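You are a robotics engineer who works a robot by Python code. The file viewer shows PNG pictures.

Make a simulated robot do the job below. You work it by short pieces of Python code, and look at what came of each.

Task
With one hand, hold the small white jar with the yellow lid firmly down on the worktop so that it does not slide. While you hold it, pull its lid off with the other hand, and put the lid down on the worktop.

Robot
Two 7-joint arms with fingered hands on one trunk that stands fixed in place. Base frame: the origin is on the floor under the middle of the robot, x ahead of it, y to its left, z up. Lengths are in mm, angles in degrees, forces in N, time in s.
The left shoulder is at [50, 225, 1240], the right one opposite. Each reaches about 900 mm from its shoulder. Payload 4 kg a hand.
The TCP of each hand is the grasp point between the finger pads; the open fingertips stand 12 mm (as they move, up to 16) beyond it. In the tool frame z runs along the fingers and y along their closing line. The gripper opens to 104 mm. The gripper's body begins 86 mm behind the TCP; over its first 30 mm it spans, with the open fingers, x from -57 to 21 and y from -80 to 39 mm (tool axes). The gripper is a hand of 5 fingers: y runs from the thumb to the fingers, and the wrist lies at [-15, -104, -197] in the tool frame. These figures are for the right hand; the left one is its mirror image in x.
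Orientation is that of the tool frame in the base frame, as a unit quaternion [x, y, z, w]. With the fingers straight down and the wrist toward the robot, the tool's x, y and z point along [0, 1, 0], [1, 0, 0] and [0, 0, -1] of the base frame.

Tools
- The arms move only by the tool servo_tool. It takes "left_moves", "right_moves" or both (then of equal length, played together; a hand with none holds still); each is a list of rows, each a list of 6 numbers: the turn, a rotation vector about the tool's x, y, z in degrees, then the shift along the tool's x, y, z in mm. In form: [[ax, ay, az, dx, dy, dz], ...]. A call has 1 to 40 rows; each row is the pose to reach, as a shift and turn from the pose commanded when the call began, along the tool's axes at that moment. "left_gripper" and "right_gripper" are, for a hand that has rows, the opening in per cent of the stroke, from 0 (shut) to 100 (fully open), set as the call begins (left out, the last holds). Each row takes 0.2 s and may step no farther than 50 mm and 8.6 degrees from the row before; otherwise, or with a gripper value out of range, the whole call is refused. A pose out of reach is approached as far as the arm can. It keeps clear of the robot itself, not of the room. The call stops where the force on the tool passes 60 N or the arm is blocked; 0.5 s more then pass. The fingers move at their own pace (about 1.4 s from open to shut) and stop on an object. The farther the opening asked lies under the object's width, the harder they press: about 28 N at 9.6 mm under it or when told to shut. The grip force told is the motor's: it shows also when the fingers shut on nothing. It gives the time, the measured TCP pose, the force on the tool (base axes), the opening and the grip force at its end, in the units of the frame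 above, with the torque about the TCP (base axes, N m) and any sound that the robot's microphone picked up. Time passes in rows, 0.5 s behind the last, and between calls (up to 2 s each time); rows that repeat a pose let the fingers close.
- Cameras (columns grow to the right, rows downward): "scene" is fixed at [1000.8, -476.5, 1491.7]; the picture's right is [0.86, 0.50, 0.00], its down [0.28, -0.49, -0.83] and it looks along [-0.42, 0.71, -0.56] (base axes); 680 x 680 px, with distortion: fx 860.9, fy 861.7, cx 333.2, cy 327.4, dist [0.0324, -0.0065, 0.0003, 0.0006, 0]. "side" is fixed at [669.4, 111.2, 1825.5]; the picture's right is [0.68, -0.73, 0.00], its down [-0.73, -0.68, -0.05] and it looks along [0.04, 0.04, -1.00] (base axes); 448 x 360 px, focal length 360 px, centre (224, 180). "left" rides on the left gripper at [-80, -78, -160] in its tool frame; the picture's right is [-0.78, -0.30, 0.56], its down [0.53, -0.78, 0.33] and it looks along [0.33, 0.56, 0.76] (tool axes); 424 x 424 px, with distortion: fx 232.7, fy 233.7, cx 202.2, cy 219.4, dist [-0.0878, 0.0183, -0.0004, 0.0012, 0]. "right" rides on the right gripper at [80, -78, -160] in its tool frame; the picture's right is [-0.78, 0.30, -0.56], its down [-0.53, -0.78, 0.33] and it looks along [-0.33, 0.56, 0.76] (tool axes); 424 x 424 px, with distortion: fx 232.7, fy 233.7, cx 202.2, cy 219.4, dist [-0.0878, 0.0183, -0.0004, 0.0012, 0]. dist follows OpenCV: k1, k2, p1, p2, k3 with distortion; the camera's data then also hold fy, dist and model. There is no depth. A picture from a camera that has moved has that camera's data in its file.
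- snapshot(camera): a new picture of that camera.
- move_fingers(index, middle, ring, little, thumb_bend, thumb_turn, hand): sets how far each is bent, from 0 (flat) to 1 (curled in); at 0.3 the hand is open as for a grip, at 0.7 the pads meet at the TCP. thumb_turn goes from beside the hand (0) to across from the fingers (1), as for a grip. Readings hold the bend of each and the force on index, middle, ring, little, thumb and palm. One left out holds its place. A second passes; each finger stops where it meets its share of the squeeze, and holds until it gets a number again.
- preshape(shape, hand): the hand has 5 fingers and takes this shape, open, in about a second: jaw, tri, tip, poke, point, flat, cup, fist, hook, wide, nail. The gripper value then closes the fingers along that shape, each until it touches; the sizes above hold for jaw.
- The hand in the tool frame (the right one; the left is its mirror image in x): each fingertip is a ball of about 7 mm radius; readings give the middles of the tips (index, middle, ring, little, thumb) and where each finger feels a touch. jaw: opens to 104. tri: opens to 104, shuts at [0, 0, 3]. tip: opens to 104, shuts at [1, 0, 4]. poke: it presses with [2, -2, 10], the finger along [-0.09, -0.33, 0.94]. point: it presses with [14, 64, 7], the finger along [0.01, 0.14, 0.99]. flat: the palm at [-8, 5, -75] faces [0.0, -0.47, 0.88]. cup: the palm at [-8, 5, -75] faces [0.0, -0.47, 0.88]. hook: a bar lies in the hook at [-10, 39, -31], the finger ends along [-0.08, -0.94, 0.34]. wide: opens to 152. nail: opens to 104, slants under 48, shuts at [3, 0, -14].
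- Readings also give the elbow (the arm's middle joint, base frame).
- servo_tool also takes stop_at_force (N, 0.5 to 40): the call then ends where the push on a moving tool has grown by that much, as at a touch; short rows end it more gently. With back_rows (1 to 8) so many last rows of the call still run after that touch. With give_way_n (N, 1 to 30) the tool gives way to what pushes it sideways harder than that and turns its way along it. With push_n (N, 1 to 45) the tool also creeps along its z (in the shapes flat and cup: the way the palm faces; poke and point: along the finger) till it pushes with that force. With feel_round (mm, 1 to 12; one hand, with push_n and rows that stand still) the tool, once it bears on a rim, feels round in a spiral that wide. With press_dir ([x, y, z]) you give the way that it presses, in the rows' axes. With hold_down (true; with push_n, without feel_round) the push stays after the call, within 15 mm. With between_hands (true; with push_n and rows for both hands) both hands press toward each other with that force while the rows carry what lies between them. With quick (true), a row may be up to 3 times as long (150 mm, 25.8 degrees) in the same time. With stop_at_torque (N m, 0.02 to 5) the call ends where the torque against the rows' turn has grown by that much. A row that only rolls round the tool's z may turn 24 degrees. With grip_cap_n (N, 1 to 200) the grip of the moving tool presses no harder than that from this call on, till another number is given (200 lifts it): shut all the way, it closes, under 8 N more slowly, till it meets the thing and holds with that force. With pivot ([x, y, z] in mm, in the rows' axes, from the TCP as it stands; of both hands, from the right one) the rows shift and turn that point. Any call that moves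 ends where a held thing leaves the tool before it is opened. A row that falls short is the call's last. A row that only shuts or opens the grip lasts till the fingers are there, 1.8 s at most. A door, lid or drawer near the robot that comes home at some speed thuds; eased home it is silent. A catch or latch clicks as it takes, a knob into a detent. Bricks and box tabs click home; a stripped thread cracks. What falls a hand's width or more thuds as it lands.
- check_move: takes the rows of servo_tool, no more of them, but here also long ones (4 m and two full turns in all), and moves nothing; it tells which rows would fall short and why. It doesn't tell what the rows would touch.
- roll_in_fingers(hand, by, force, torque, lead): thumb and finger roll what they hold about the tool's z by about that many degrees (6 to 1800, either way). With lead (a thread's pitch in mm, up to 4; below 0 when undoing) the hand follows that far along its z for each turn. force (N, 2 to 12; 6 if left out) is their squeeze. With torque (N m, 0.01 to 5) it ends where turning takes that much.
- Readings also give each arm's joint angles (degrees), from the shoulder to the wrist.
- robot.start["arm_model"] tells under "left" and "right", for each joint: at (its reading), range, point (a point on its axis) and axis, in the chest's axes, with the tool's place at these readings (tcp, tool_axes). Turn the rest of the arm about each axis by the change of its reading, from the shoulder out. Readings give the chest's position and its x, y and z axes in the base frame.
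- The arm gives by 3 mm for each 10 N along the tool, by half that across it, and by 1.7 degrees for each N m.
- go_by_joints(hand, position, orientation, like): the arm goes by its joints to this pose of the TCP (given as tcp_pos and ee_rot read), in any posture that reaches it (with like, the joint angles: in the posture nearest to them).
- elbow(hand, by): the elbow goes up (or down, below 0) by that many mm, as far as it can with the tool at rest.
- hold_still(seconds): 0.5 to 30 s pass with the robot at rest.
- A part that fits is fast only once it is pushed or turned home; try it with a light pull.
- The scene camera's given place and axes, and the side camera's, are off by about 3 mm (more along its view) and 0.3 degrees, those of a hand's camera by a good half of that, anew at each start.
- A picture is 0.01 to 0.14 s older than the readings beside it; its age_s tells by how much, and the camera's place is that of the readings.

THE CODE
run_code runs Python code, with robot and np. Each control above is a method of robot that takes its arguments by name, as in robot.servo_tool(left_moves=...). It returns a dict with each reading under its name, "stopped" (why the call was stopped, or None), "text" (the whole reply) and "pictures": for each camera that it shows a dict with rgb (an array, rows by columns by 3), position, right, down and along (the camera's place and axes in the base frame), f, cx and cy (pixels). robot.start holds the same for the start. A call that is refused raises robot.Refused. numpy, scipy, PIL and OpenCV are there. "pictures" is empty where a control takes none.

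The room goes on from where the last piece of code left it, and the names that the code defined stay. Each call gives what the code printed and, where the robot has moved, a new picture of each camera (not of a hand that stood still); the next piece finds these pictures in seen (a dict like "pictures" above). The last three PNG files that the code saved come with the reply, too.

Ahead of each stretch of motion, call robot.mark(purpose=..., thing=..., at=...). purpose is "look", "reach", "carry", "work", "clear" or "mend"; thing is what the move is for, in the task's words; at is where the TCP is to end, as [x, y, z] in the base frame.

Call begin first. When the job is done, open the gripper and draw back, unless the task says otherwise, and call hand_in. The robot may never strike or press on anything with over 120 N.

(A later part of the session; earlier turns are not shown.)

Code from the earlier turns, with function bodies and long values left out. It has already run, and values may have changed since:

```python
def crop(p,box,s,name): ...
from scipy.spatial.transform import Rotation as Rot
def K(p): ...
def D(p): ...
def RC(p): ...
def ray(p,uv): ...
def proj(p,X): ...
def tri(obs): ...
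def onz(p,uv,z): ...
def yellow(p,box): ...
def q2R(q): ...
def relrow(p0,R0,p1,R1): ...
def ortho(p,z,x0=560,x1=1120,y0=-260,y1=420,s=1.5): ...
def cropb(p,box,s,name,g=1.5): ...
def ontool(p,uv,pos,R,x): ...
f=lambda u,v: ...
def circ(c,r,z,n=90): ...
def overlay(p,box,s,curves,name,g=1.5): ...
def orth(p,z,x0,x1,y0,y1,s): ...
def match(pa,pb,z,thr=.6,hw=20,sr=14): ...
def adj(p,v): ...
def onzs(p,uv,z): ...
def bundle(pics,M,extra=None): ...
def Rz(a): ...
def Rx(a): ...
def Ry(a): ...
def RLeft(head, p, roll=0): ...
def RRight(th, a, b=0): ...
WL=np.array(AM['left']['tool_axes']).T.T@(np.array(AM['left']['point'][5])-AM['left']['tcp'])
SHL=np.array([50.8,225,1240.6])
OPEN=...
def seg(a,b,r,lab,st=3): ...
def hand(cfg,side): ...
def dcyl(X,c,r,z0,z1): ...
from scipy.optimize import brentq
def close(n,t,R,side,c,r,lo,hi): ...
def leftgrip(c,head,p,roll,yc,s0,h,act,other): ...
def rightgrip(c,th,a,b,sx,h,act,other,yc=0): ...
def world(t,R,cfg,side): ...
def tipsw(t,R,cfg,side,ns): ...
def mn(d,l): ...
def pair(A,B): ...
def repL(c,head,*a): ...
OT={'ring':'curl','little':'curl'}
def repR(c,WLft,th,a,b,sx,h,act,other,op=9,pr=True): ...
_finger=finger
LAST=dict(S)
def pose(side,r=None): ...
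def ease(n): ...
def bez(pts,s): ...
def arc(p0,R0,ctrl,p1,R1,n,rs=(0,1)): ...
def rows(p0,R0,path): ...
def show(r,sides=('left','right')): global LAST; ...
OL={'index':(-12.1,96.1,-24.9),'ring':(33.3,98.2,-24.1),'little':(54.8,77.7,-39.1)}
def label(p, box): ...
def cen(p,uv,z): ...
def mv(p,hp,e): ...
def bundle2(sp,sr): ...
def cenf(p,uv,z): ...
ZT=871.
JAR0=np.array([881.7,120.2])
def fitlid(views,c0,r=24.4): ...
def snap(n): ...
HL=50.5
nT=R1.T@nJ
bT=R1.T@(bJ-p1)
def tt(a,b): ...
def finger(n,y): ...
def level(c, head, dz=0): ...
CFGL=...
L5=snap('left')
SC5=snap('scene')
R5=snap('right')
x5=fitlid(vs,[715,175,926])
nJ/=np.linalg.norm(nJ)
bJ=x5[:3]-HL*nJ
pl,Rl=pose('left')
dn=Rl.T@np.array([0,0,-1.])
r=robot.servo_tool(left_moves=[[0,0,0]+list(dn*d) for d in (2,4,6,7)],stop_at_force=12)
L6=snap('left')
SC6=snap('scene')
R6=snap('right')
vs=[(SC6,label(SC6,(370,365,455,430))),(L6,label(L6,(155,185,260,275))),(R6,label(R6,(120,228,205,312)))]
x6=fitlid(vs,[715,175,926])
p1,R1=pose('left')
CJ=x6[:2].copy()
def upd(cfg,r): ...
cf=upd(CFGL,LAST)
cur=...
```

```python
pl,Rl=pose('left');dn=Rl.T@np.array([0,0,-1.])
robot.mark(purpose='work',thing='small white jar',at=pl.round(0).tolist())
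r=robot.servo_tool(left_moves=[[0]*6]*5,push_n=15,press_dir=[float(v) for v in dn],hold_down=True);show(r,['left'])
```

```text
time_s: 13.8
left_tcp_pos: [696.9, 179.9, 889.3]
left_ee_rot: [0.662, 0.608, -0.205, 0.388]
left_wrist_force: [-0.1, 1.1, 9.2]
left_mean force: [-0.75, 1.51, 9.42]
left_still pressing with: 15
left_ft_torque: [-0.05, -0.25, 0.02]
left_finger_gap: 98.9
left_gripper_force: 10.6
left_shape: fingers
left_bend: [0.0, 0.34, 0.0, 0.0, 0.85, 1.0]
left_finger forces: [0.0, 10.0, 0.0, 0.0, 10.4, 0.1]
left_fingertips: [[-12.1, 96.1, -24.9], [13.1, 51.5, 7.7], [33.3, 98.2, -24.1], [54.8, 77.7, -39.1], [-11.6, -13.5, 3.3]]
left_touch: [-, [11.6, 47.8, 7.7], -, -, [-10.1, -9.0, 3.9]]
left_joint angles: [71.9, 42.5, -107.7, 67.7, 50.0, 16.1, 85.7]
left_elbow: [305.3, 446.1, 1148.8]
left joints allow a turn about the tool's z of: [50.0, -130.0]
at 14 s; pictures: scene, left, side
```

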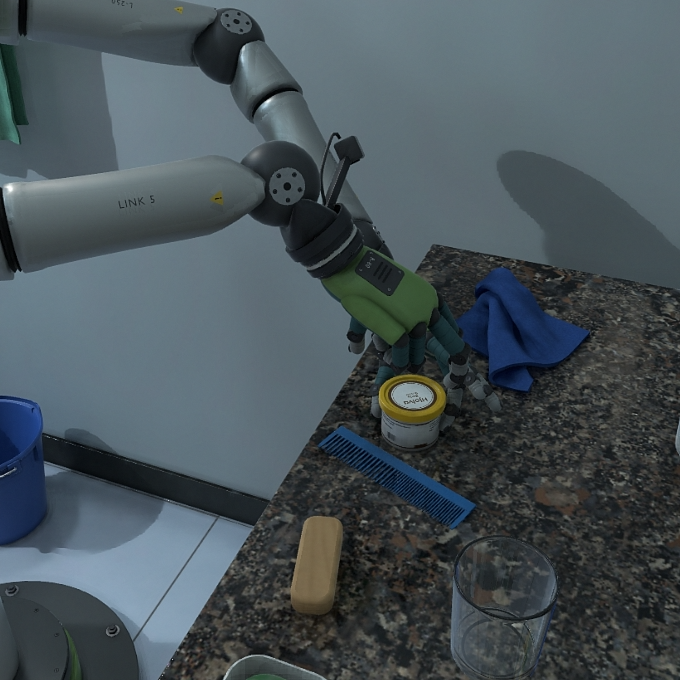

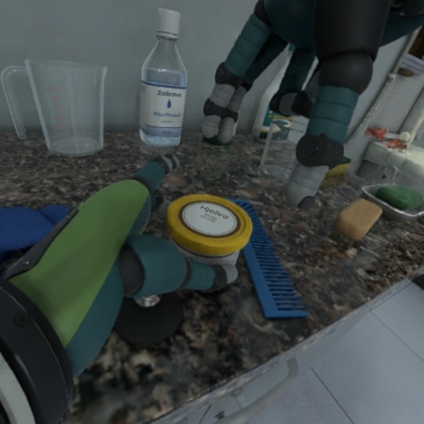

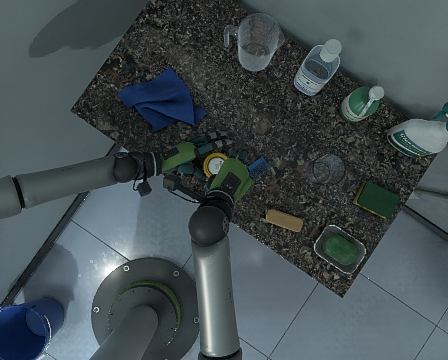

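```python
L7=snap('left');SC7=snap('scene');R7=snap('right')
vs=[(SC7,label(SC7,(370,365,455,430))),(L7,label(L7,(155,185,260,275))),(R7,label(R7,(120,228,205,312)))]
x7=fitlid(vs,[715,175,926])
p1,R1=pose('left');CJ=x7[:2].copy();hd=np.degrees(np.arctan2(R1[1,2],R1[0,2]));print(hd,R1[2])
def loc(w):
    d=Rz(hd).T@(p1+R1@np.array(w)-np.r_[CJ,ZT]);return d.round(1),np.hypot(*d[:2]).round(1)
for k in range(5): print(k,loc(LAST['left_fingertips'][k]))
for y in (70,60,55,50,45): print('ring',y,_finger('ring',y)[3].round(1),loc(_finger('ring',y)[3]),'DIP',loc(_finger('ring',y)[2]))
for y in (60,55,50): print('index',y,loc(_finger('index',y)[3]),loc(_finger('index',y)[2]),loc(_finger('index',y)[1]))
cropb(SC7,(340,310,520,470),6,'b.png',1.6)
```

```text
centre [717.6 176.3 921. ] tilt [0.6 0.1] r 24.6 rms 0.42
-75.28448841116285 [-0.74287365  0.26430593 -0.61504562]
0 (array([-1.5, 67.4, 68. ]), np.float64(67.4))
1 (array([ 0.4, 33.8, 17.4]), np.float64(33.8))
2 (array([-26.7,  84.6,  34.3]), np.float64(88.7))
3 (array([-55.3,  72.5,  22.2]), np.float64(91.1))
4 (array([ -2.2, -35.7,  21.3]), np.float64(35.8))
ring 70 [27.  70.  -5.5] (array([-14.3,  55.9,  20.1]), np.float64(57.7)) DIP (array([-27.8,  54.3,  28.6]), np.float64(61.0))
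ring 60 [27. 60.  0.] (array([-12. ,  46.5,  14.1]), np.float64(48.0)) DIP (array([-25.2,  46.8,  23.2]), np.float64(53.1))
ring 55 [27.  55.   2.2] (array([-11.3,  41.8,  11.5]), np.float64(43.3)) DIP (array([-24.3,  43. ,  20.8]), np.float64(49.4))
ring 50 [27. 50.  4.] (array([-10.9,  37. ,   9. ]), np.float64(38.6)) DIP (array([-23.6,  39.2,  18.6]), np.float64(45.8))
ring 45 [27.  45.   5.4] (array([-10.8,  32.3,   6.8]), np.float64(34.1)) DIP (array([-23.2,  35.4,  16.5]), np.float64(42.3))
index 60 (array([10. , 34.7, 39. ]), np.float64(36.1)) (array([-3.7, 30.3, 47.4]), np.float64(30.5)) (array([-23.8,  21.3,  61.8]), np.float64(31.9))
index 55 (array([10.5, 30. , 36.5]), np.float64(31.7)) (array([-3.2, 26.5, 45.4]), np.float64(26.7)) (array([-23.4,  18.9,  60.4]), np.float64(30.1))
index 50 (array([10.7, 25.2, 34.3]), np.float64(27.4)) (array([-3. , 22.7, 43.4]), np.float64(22.9)) (array([-23.2,  16.5,  59.1]), np.float64(28.5))
at 14 s; pictures: b.png
```

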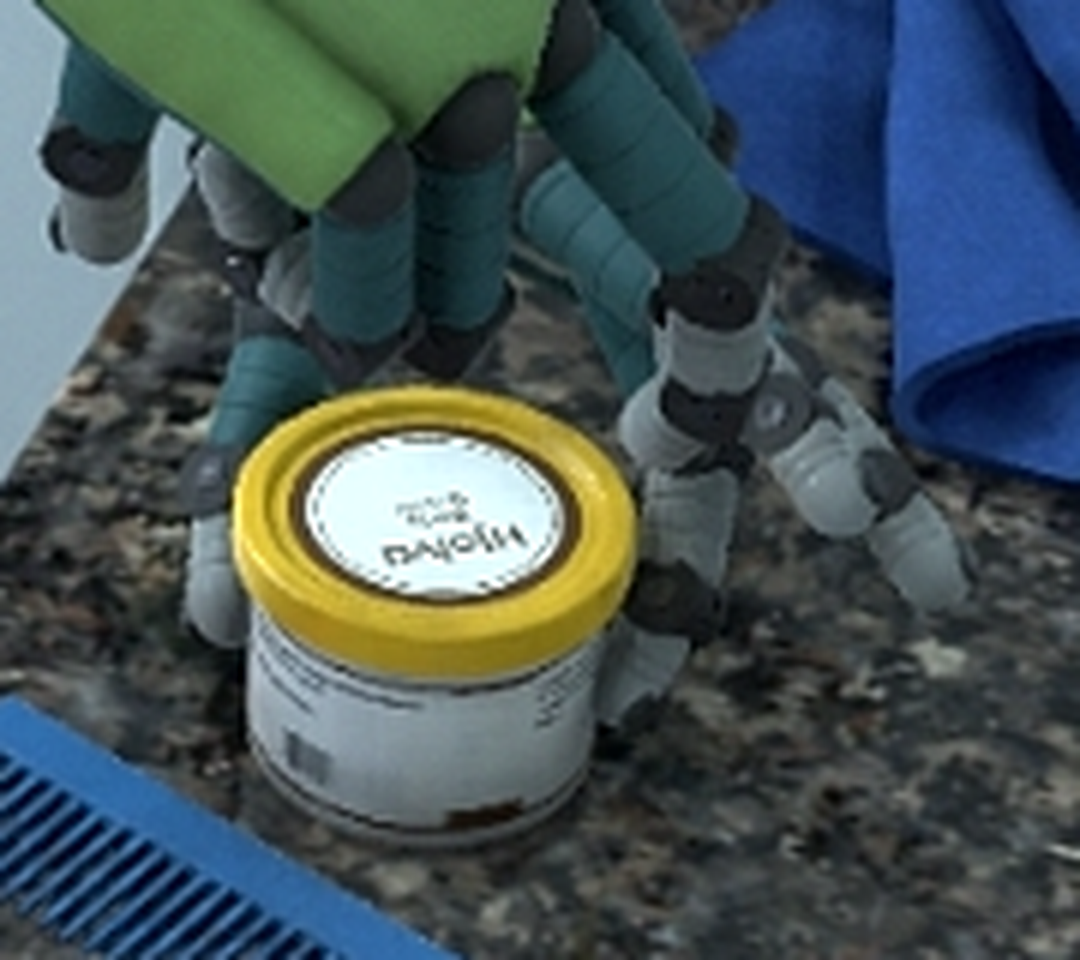

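```python
print(robot.check_move(left_moves=[[0]*6])['text']);print((p1+np.array(LAST['left_fingertips'])@R1.T).round(1))
TH=np.array([(-5,-35,-97),(-8,-24,-50),(-12,-24,-18),(-9.5,-16,4.5)],float)
OL['index']=np.array([(-14,31,-82),(-14,68,-53),(-13,85,-36),(-12.1,96.1,-24.9)],float)
MID=np.array([(8,30,-78),(10,58,-39),(12,58,-9),(12.5,51.3,7.1)],float)
def rotf(J,y):
    b=J[0];v=J[3]-b;L=np.hypot(v[1],v[2]);a=np.arcsin((y-b[1])/L)-np.arctan2(v[1],v[2]);return b+(J-b)@Rx(-np.degrees(a)).T
RNG=np.array(OPEN['ring'],float)
def grip2(c,head,p,roll,sth,hth):
    R=RLeft(head,p,roll);f=Rz(head)
    t=np.r_[c,ZT+hth]+f@np.array([sth,-np.sqrt(35.3**2-sth**2),0])-R@TH[3]
    cf={**OL,'thumb':TH}
    for n,J in (('middle',MID),('ring',RNG)):
        cf[n]=rotf(J,brentq(lambda y:np.hypot(*((t+R@rotf(J,y)[3])[:2]-c))-34.8,25,90))
    return t,R,cf
def rep2(head,p,roll,sth,hth):
    t,R,cf=grip2(CJ,head,p,roll,sth,hth);W=world(t,R,cf,'left');X,rr,l=W
    far=min((np.linalg.norm(np.r_[JAR0,0]+Rz(a)@(t+R@WL-np.r_[CJ,0])-SHL),a) for a in range(20,60))
    print((head,p,roll,sth,hth),'far',round(far[0]),far[1],'lid',mn(dcyl(X,CJ,35.3,ZT+43.5,ZT+52.5)-rr,l),'plug',mn(dcyl(X,(672,230),8,ZT,ZT+27)-rr,l),mn(dcyl(X,(672,230),24,ZT,ZT+11)-rr,l),'table',mn(X[:,2]-rr-ZT,l),{n:(Rz(head).T@(t+R@cf[n][3]-np.r_[CJ,ZT])).round(0).tolist() for n in ('thumb','middle','ring')})
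    best=[]
    for th in range(-10,16,3):
        o=repR(CJ,W,th,12,0,7,54,['index','middle'],OT,op=8,pr=False);best.append((round(min(o[0][0],o[1][0]),1),th))
    print('    right',max(best))
for a in [(-76,38,21,0,16.5),(-76,38,21,-3,16.5),(-76,35,21,-2,17),(-76,41,21,-2,16.5),(-76,38,19,-2,18),(-72,38,22,-2,16)]: rep2(*a)
print(np.degrees(Rot.from_matrix(RLeft(-76,38,21).T@R1).as_rotvec()),np.degrees(Rot.from_matrix(RLeft(-85,38,15).T@R1).as_rotvec()))
```

```text
every row is in reach
left fingertips at the last pose, as now bent (base frame): [[783.0, 194.0, 931.0], [750.0, 184.0, 881.0], [792.0, 223.0, 897.0], [774.0, 247.0, 886.0], [682.0, 168.0, 885.0]]
[[782.4 194.9 939. ]
 [750.4 184.5 888.4]
 [792.6 223.7 905.3]
 [773.6 248.2 893.2]
 [682.5 169.4 892.3]]
(-76, 38, 21, 0, 16.5) far 669 27 lid 2.1(middle1) plug 13.8(thumb0) 19.0(thumb1) table 1.3(ring2) {'thumb': [0.0, -35.0, 16.0], 'middle': [-11.0, 33.0, 22.0], 'ring': [-21.0, 28.0, 9.0]}
    right (np.float64(11.6), 11)
(-76, 38, 21, -3, 16.5) far 667 28 lid 3.5(middle1) plug 12.3(thumb0) 17.4(thumb1) table 0.1(ring2) {'thumb': [-3.0, -35.0, 16.0], 'middle': [-14.0, 32.0, 22.0], 'ring': [-23.0, 26.0, 7.0]}
    right (np.float64(13.7), 11)
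(-76, 35, 21, -2, 17) far 669 29 lid 3.7(middle1) plug 10.4(thumb0) 16.6(thumb1) table 0.5(ring2) {'thumb': [-2.0, -35.0, 17.0], 'middle': [-12.0, 33.0, 22.0], 'ring': [-21.0, 28.0, 8.0]}
    right (np.float64(13.8), 11)
(-76, 41, 21, -2, 16.5) far 666 26 lid 2.1(middle1) plug 15.4(thumb0) 19.6(thumb1) table 1.1(ring2) {'thumb': [-2.0, -35.0, 16.0], 'middle': [-14.0, 32.0, 22.0], 'ring': [-24.0, 25.0, 8.0]}
    right (np.float64(12.1), 14)
(-76, 38, 19, -2, 18) far 666 28 lid 3.9(middle1) plug 13.6(thumb0) 19.4(thumb1) table 0.0(ring2) {'thumb': [-2.0, -35.0, 18.0], 'middle': [-13.0, 32.0, 21.0], 'ring': [-23.0, 26.0, 7.0]}
    right (np.float64(12.6), 14)
(-72, 38, 22, -2, 16) far 668 23 lid 2.4(middle1) plug 16.5(thumb0) 18.0(palm) table 1.0(ring2) {'thumb': [-2.0, -35.0, 16.0], 'middle': [-13.0, 32.0, 22.0], 'ring': [-23.0, 26.0, 8.0]}
    right (np.float64(12.9), 14)
[12.15534391 -2.01012128  2.52085962] [1.77219802 0.93470522 1.84338381]
at 14 s; pictures: scene, side
```

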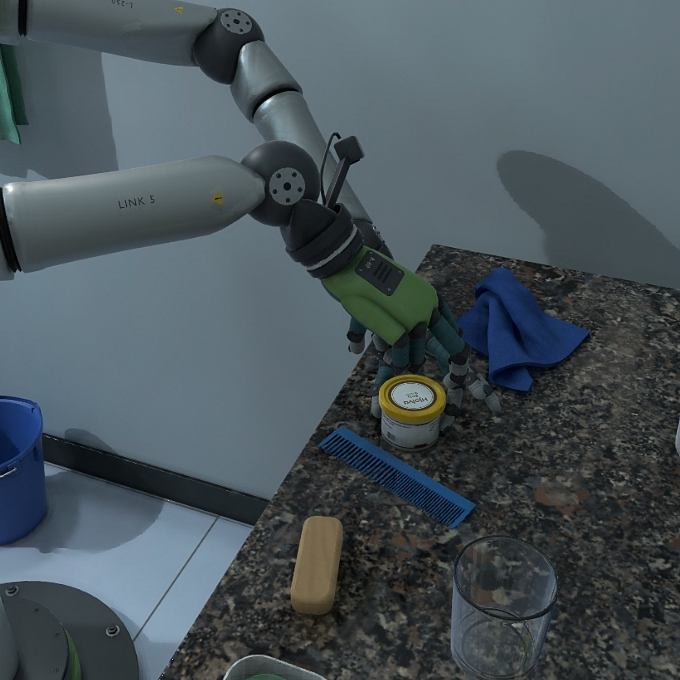

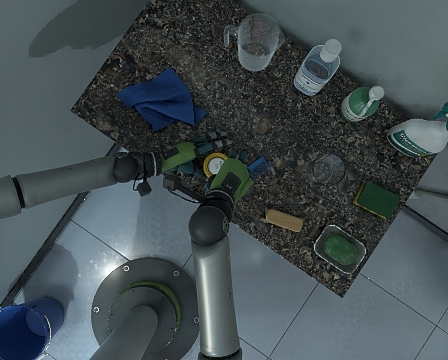

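```python
for a in [(-88,38,21,9,17),(-88,38,21,12,17),(-88,34,21,9,17.5),(-88,34,23,11,16.5),(-88,30,22,9,17),(-88,42,22,12,16.5),(-84,34,22,9,17)]:
    rep2(*a);t,R,cf=grip2(CJ,*a)
    az={n:np.degrees(np.arctan2(*((t+R@cf[n][3])[:2]-CJ)[::-1])) for n in ('thumb','middle','ring')}
    print('    off opposite',[round((az[n]-az['thumb'])%360-180) for n in ('middle','ring')],'move',(t-p1).round(1),np.degrees(Rot.from_matrix(R1.T@R).magnitude()).round(1),[cf[n][3].round(0).tolist() for n in ('middle','ring')])
```

```text
(-88, 38, 21, 9, 17) far 675 38 lid -1.8(middle1) plug 8.6(thumb0) 17.6(thumb1) table 3.7(ring2) {'thumb': [9.0, -34.0, 17.0], 'middle': [-2.0, 35.0, 23.0], 'ring': [-13.0, 32.0, 11.0]}
    right (np.float64(4.8), -4)
    off opposite [-11, 6] move [ 3.2 -3.8  0. ] 5.9 [[12.0, 50.0, 7.0], [27.0, 44.0, 6.0]]
(-88, 38, 21, 12, 17) far 678 37 lid -3.1(middle1) plug 10.0(thumb0) 19.0(thumb1) table 3.7(ring2) {'thumb': [12.0, -33.0, 17.0], 'middle': [1.0, 35.0, 23.0], 'ring': [-10.0, 33.0, 11.0]}
    right (np.float64(3.4), -4)
    off opposite [-21, -4] move [ 4.2 -6.7  0. ] 5.9 [[12.0, 49.0, 8.0], [27.0, 44.0, 6.0]]
(-88, 34, 21, 9, 17.5) far 678 40 lid -0.9(middle1) plug 5.1(thumb0) 15.7(thumb1) table 3.0(ring2) {'thumb': [9.0, -34.0, 18.0], 'middle': [-1.0, 35.0, 23.0], 'ring': [-10.0, 33.0, 10.0]}
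    right (np.float64(5.8), -4)
    off opposite [-13, 3] move [ 3.4 -4.1 -0.1] 8.1 [[12.0, 50.0, 7.0], [27.0, 44.0, 6.0]]
(-88, 34, 23, 11, 16.5) far 681 39 lid -2.8(middle1) plug 4.8(thumb0) 15.1(thumb1) table 4.2(ring2) {'thumb': [11.0, -34.0, 16.0], 'middle': [1.0, 35.0, 24.0], 'ring': [-8.0, 34.0, 11.0]}
    right (np.float64(5.3), -7)
    off opposite [-20, -4] move [ 4.  -6.1 -0.5] 9.6 [[12.0, 50.0, 7.0], [27.0, 44.0, 6.0]]
(-88, 30, 22, 9, 17) far 683 41 lid -0.2(middle1) plug 0.5(thumb0) 12.6(thumb1) table 2.5(ring2) {'thumb': [9.0, -34.0, 17.0], 'middle': [1.0, 35.0, 23.0], 'ring': [-8.0, 34.0, 10.0]}
    right (np.float64(7.0), -7)
    off opposite [-16, -1] move [ 3.7 -4.5 -0.8] 11.8 [[12.0, 50.0, 7.0], [27.0, 44.0, 6.0]]
(-88, 42, 22, 12, 16.5) far 676 35 lid -4.4(middle1) plug 13.5(thumb0) 20.8(thumb1) table 5.8(ring2) {'thumb': [12.0, -33.0, 16.0], 'middle': [-1.0, 35.0, 24.0], 'ring': [-12.0, 33.0, 13.0]}
    right (np.float64(2.0), -4)
    off opposite [-19, -1] move [ 3.9 -6.4  0.4] 7.1 [[12.0, 50.0, 7.0], [27.0, 44.0, 6.0]]
(-84, 34, 22, 9, 17) far 679 36 lid -1.4(middle1) plug 7.5(thumb0) 16.1(thumb0) table 3.6(ring2) {'thumb': [9.0, -34.0, 17.0], 'middle': [-1.0, 35.0, 23.0], 'ring': [-10.0, 33.0, 11.0]}
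    right (np.float64(6.2), -1)
    off opposite [-13, 3] move [ 3.5 -5.3 -0.3] 8.7 [[12.0, 50.0, 7.0], [27.0, 44.0, 6.0]]
at 14 s; pictures: none, as the robot has not moved
```

```python
G2=(-86,37,22,6,17.5);rep2(*G2)
t2,R2,cf2=grip2(CJ,*G2)
robot.mark(purpose='mend',thing='small white jar',at=t2.round(0).tolist())
pl,Rl=pose('left');up=Rl.T@np.array([0,0,1.])
r=robot.servo_tool(left_moves=[[0,0,0]+list(up*6.8)]);show(r,['left'])
r=robot.move_fingers(middle=0.29,ring=0.26,thumb_bend=0.77,hand='left');show(r,['left'])
pl,Rl=pose('left')
print((pl+np.array(LAST['left_fingertips'])@Rl.T).round(1))
```

```text
(-86, 37, 22, 6, 17.5) far 674 36 lid -1.2(middle1) plug 7.9(thumb0) 16.8(thumb1) table 4.7(ring2) {'thumb': [6.0, -35.0, 17.0], 'middle': [-5.0, 34.0, 25.0], 'ring': [-15.0, 31.0, 12.0]}
    right (np.float64(6.8), -1)
time_s: 14.3
left_tcp_pos: [698.0, 179.5, 890.3]
left_ee_rot: [0.661, 0.611, -0.206, 0.383]
left_wrist_force: [-0.9, -0.6, 2.3]
left_ft_torque: [-0.01, -0.11, -0.02]
left_finger_gap: 99.5
left_gripper_force: 10.2
left_shape: fingers
left_bend: [0.0, 0.34, 0.0, 0.0, 0.84, 1.0]
left_finger forces: [0.0, 10.3, 0.0, 0.0, 10.3, 0.0]
left_fingertips: [[-12.1, 96.1, -24.9], [14.2, 52.1, 7.0], [33.3, 98.2, -24.1], [54.8, 77.7, -39.1], [-10.8, -13.5, 4.5]]
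left_touch: [-, [12.5, 48.4, 7.2], -, -, [-9.7, -9.0, 3.9]]
left_joint angles: [72.5, 42.7, -108.1, 68.3, 49.9, 15.5, 86.1]
left_elbow: [305.5, 448.3, 1153.7]
left joints allow a turn about the tool's z of: [50.0, -130.0]
time_s: 15.6
left_tcp_pos: [697.5, 177.9, 892.8]
left_ee_rot: [0.66, 0.611, -0.21, 0.383]
left_wrist_force: [2.9, -0.9, 7.3]
left_mean force: [-0.32, -0.49, 3.29]
left_ft_torque: [0.0, 0.05, 0.0]
left_finger_gap: 96.9
left_gripper_force: 6.0
left_shape: fingers
left_bend: [0.0, 0.27, 0.26, 0.0, 0.84, 1.0]
left_finger forces: [0.0, 2.9, 0.0, 0.0, 9.0, 0.0]
left_fingertips: [[-12.1, 96.1, -24.9], [11.8, 64.1, 3.2], [28.2, 64.6, -1.7], [54.8, 77.7, -39.1], [9.7, -9.3, 4.2]]
left_touch: [-, [10.7, 58.8, 3.0], -, -, [15.4, -9.6, 10.0]]
left_joint angles: [72.9, 42.6, -108.5, 68.3, 49.9, 15.4, 86.8]
left_elbow: [307.2, 447.6, 1155.8]
[[783.7 192.9 941.1]
 [762.1 185.7 898. ]
 [764.3 200.  888.9]
 [774.3 246.2 895.5]
 [690.9 180.6 880.7]]
at 16 s; pictures: scene, left, side
```

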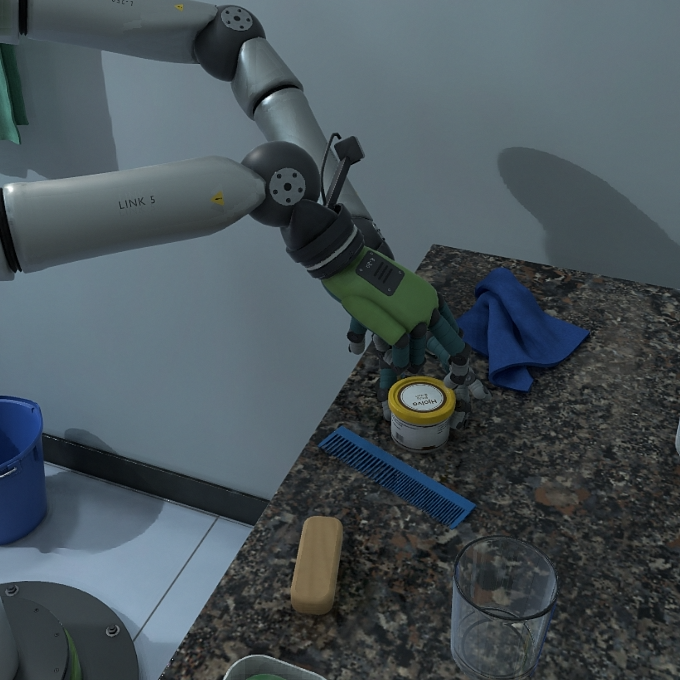

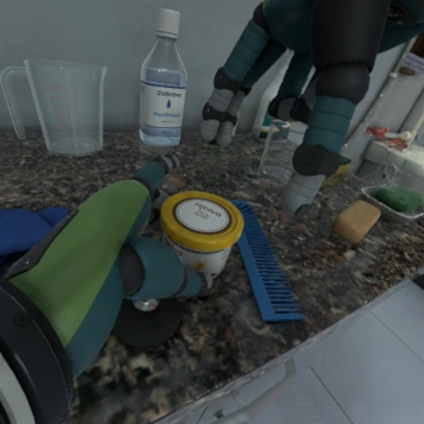

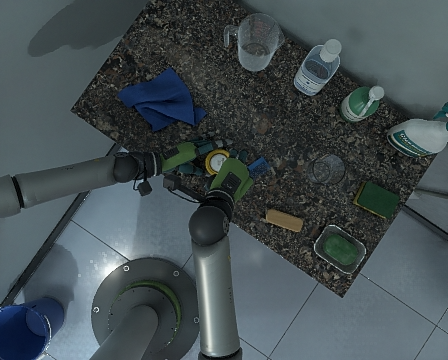

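```python
L8=snap('left');SC8=snap('scene');R8=snap('right')
vs=[(SC8,label(SC8,(375,365,465,435))),(L8,label(L8,(150,180,260,270))),(R8,label(R8,(112,215,205,312)))]
x8=fitlid(vs,[728,180,921]);CJ=x8[:2].copy()
pr,Rr=pose('right')
cfR={'index':51.7,'middle':50.2,'thumb':-52.3,'ring':'curl','little':'curl'}
mir=np.array([-1,1,1])
cur=[(pr+(finger(n,cfR[n])*mir)@Rr.T,(255,0,255)) for n in cfR]
overlay(SC8,(320,250,500,430),6,cur,'a.png',1.7);overlay(L8,(180,0,400,230),5,cur,'b.png',2);overlay(R8,(140,160,340,360),5,cur,'c.png',2)
```

```text
centre [719.9 178.  922.4] tilt [0.1 0.1] r 24.5 rms 0.56
at 16 s; pictures: a.png, b.png, c.png
```

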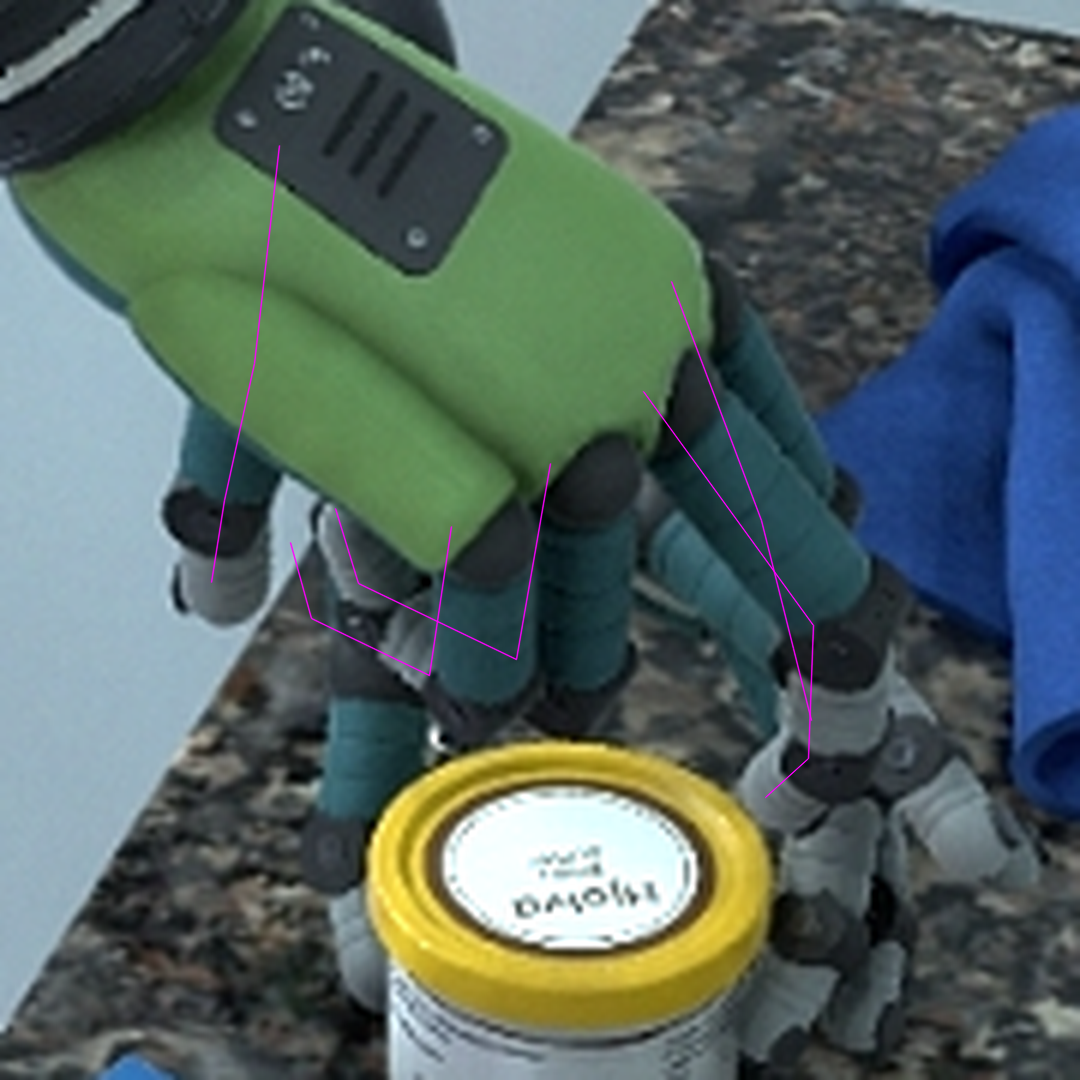

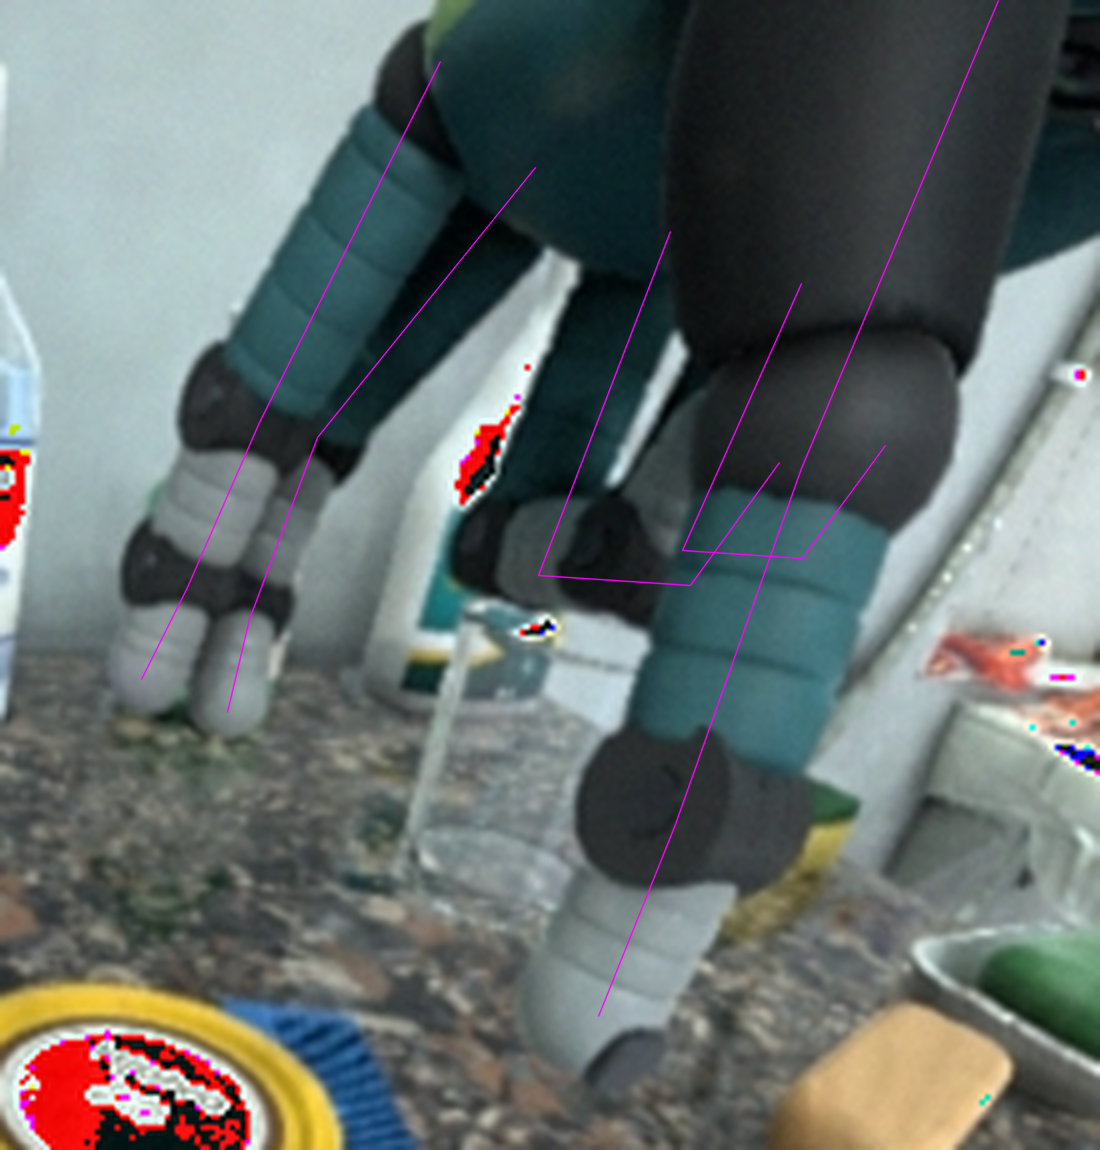

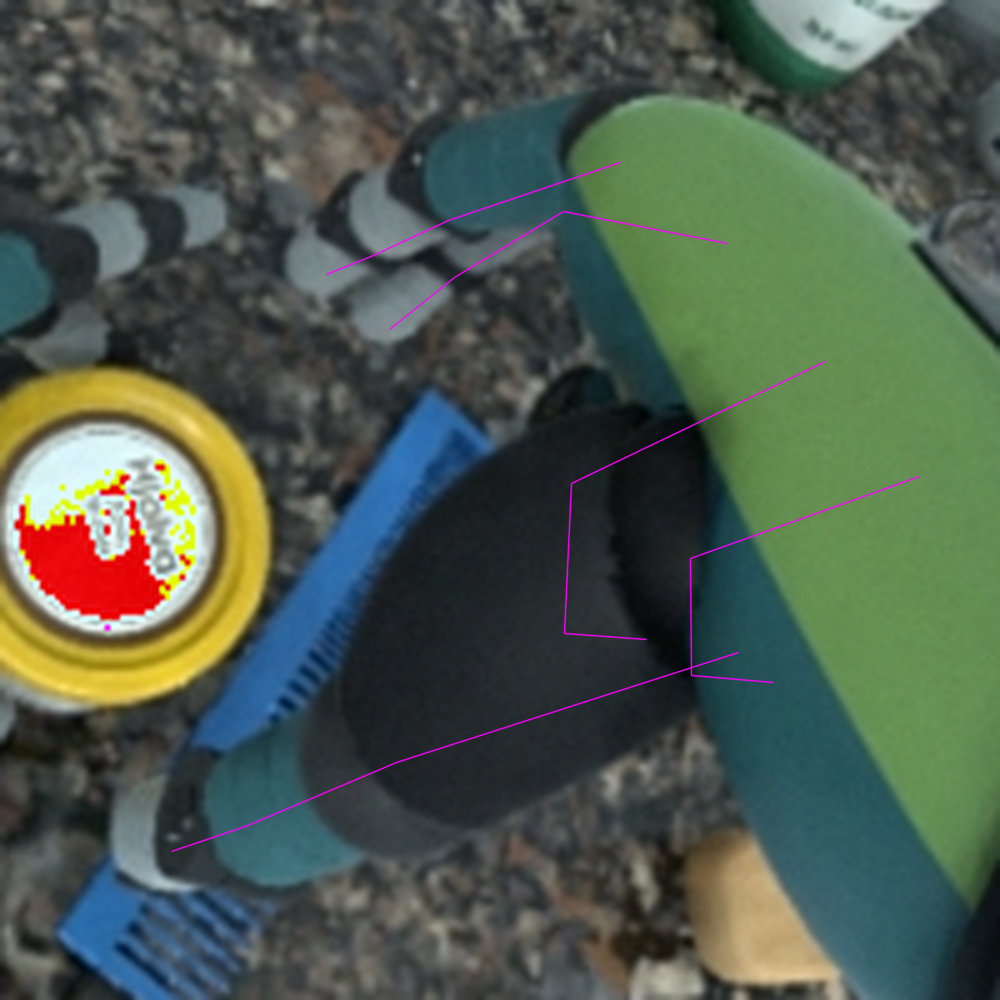

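```python
ck=robot.check_move(left_moves=[[0]*6]);print(ck['text'])
L9=snap('left');SC9=snap('scene');R9=snap('right')
vs=[(SC9,label(SC9,(370,365,465,435))),(L9,label(L9,(150,180,260,270))),(R9,label(R9,(112,215,205,312)))]
x9=fitlid(vs,[728,180,921])
print(L9['position'],L8['position'],L7['position'])
cropb(L9,(90,130,310,350),4,'a.png',1.6)
cropb(SC9,(340,310,520,470),6,'b.png',1.6)
cropb(R9,(40,170,260,370),5,'c.png',1.9)
```

```text
every row is in reach
left fingertips at the last pose, as now bent (base frame): [[783.0, 194.0, 937.0], [756.0, 185.0, 892.0], [764.0, 201.0, 885.0], [774.0, 247.0, 893.0], [681.0, 181.0, 876.0]]
centre [720.  177.9 922.5] tilt [ 0.3 -0.1] r 24.3 rms 0.57
[ 581.97482747  243.56683871 1031.21833119] [ 581.97482747  243.56683871 1031.21833119] [ 579.67820713  243.86008638 1024.65525638]
at 16 s; pictures: scene, left, side, a.png, b.png, c.png
```

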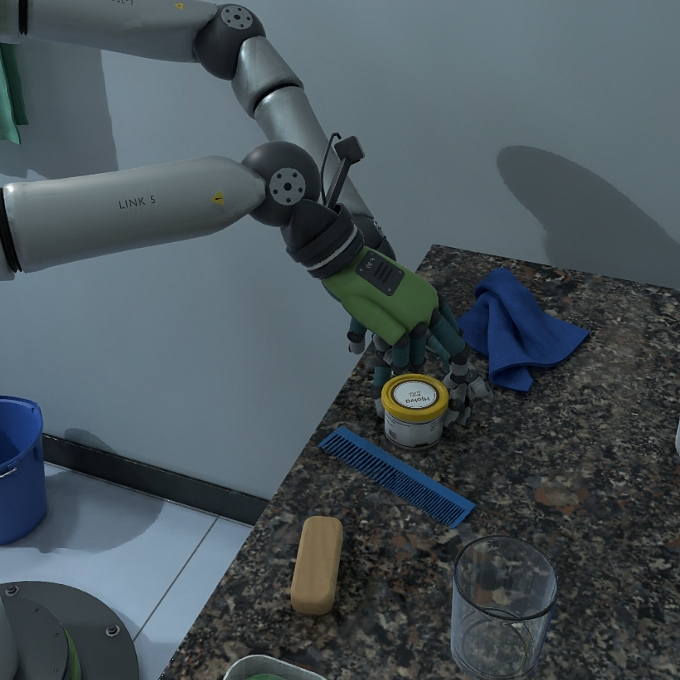

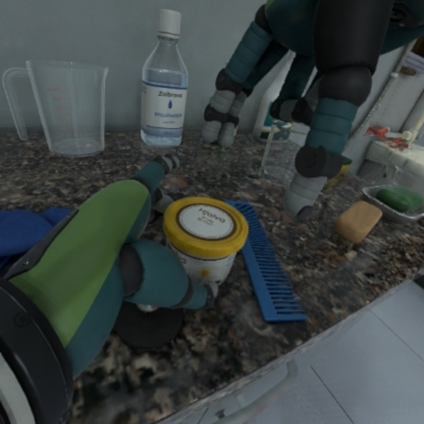

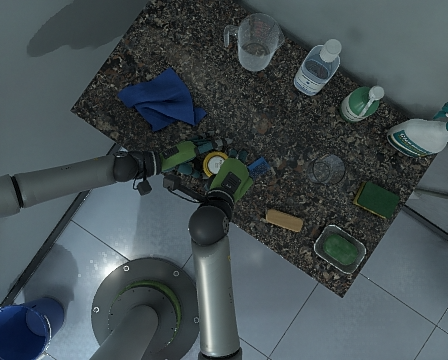

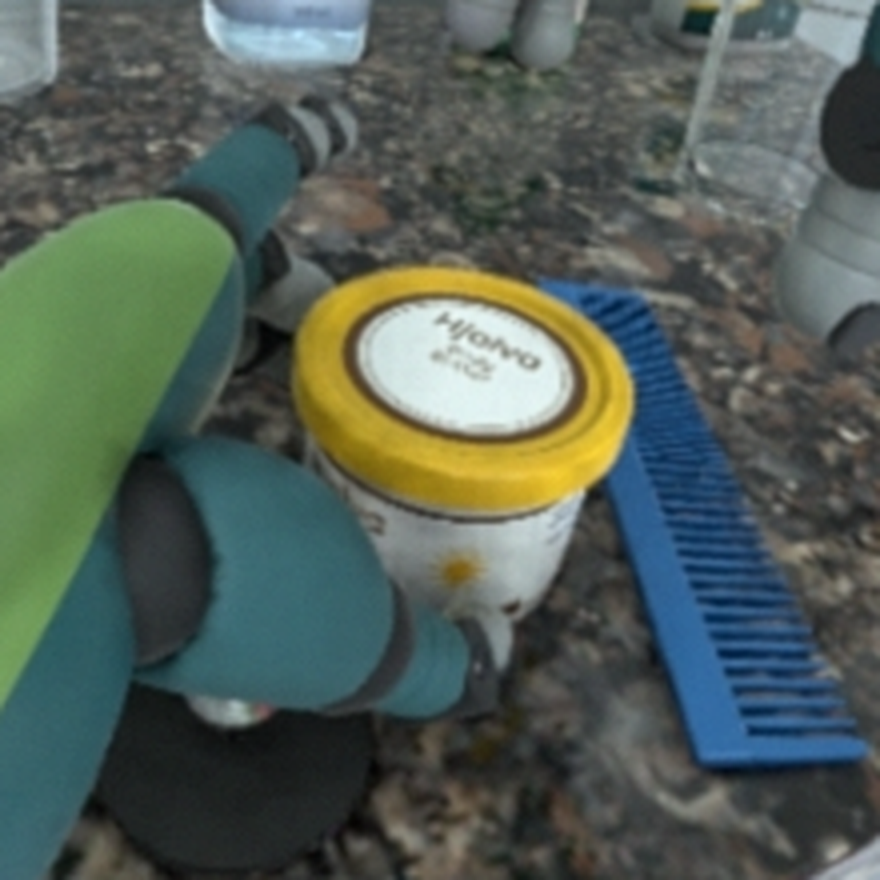

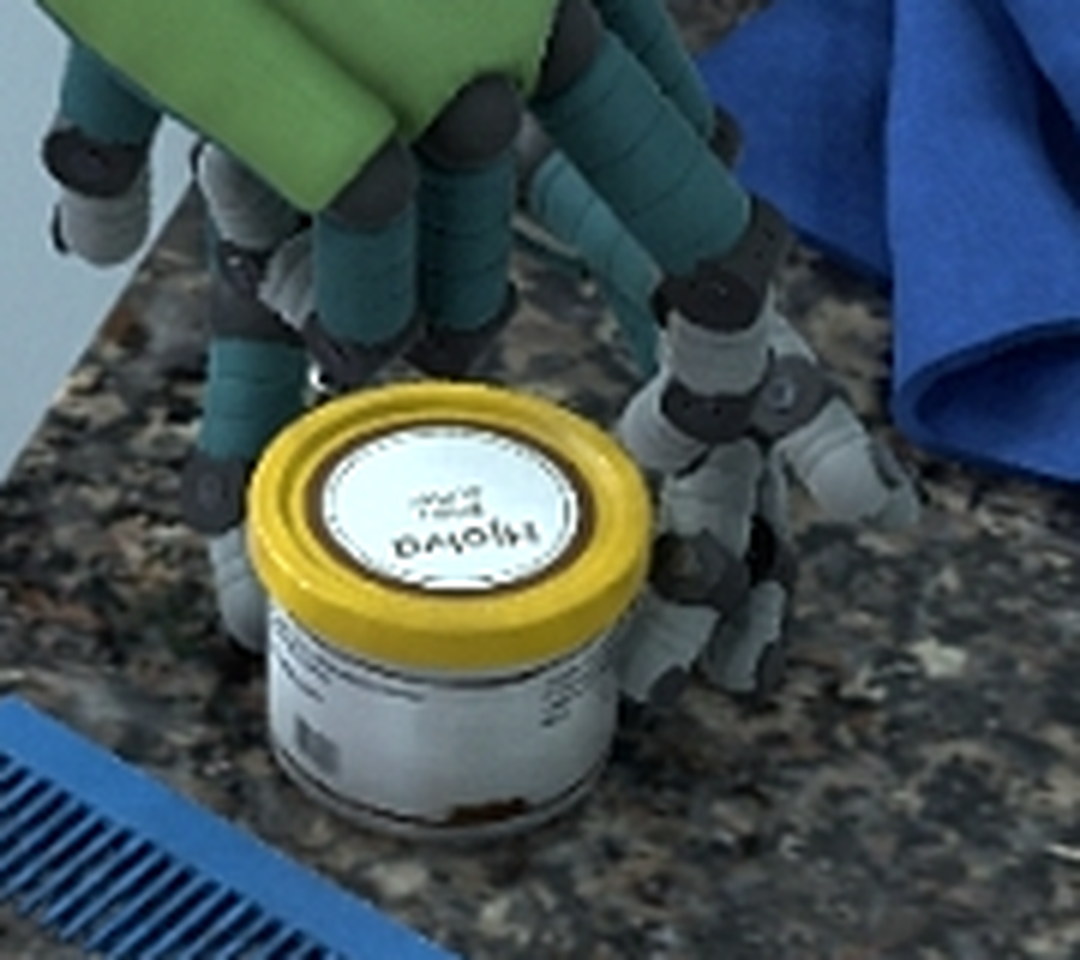

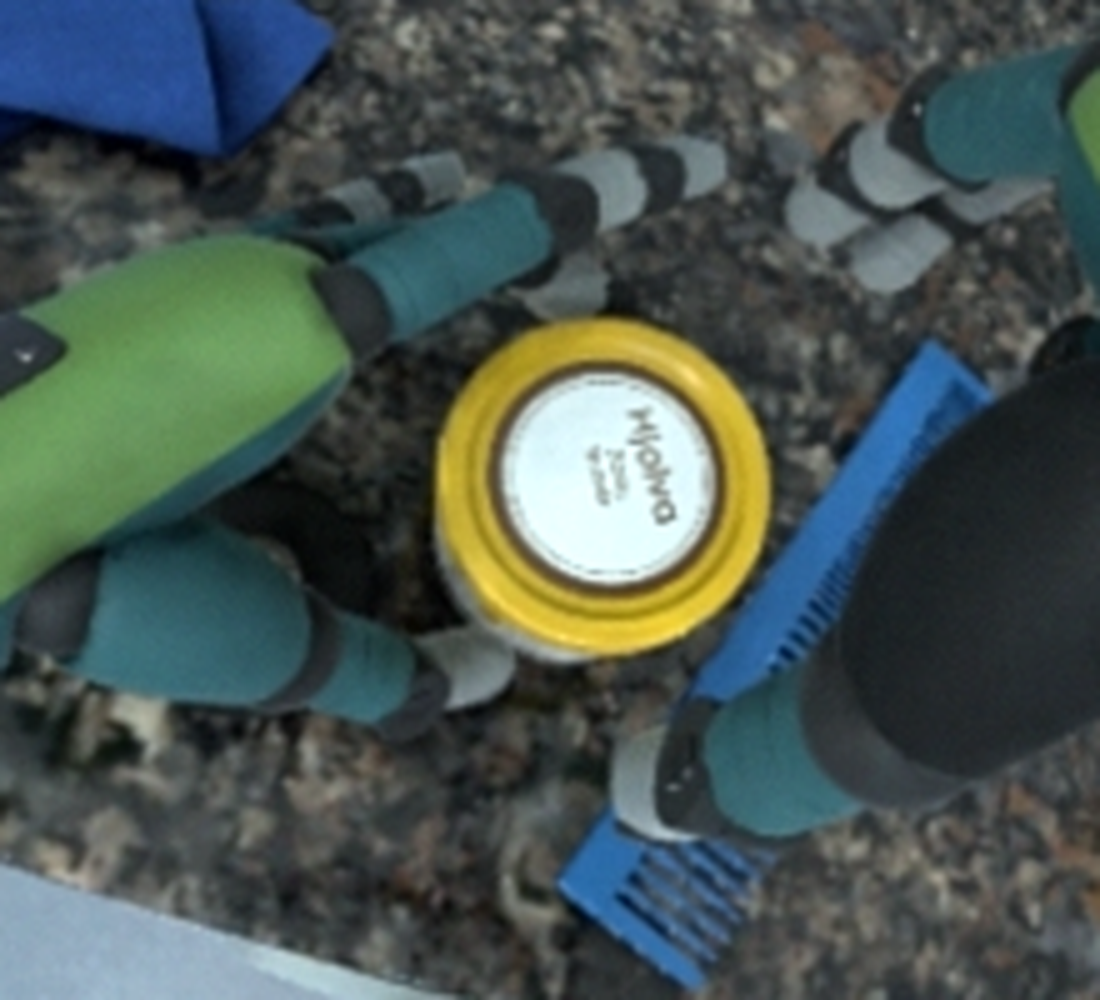

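```python
CJ=np.array([720.,178.]);pr,Rr=pose('right')
def t3(**k):
    o={'L':(L8,(180,0),5),'R':(R8,(140,160),5),'S':(SC8,(320,250),6)}
    X,e=tri([(o[n][0],np.array(o[n][1])+(np.array(v)+.5)/o[n][2]-.5) for n,v in k.items()]);return (Rr.T@(X-pr)).round(0),e
print('iPIP',t3(L=(250,412),R=(440,172)),'iDIP',t3(L=(180,572),R=(362,215)),'itip',t3(L=(152,673),R=(320,263)))
print('mPIP',t3(L=(318,452),S=(850,635)),'mDIP',t3(L=(255,603),S=(825,765)),'mtip',t3(L=(232,705),S=(780,792),R=(383,312)))
print('rPIP',t3(L=(500,550),S=(580,700)),'lPIP',ontool(SC8,(320+482/6,250+712/6),pr,Rr,-43),'lMCP',ontool(SC8,(320+485/6,250+545/6),pr,Rr,-46))
print('tIP',t3(L=(690,812),S=(217,522),R=(200,828)),'ttip',t3(L=(590,1012),S=(222,582)),'tMCP',t3(L=(825,430),R=(400,765)))
```

```text
iPIP (array([ 12.,  47., -38.]), [2.6, 2.6]) iDIP (array([ 11.,  52., -13.]), [2.6, 2.6]) itip (array([ 9., 51.,  3.]), [1.8, 1.8])
mPIP (array([-12.,  63., -38.]), [2.3, 2.3]) mDIP (array([-13.,  62., -11.]), [0.1, 0.1]) mtip (array([-8., 52.,  5.]), [2.1, 0.5, 1.8])
rPIP (array([-32.,  29., -34.]), [1.0, 1.0]) lPIP [-43.  17. -36.] lMCP [-46.  20. -77.]
tIP (array([  2., -50., -15.]), [3.9, 3.5, 3.4]) ttip (array([  1., -51.,   3.]), [0.5, 0.5]) tMCP (array([  4., -43., -53.]), [0.2, 0.2])
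at 16 s; pictures: none, as the robot has not moved
```

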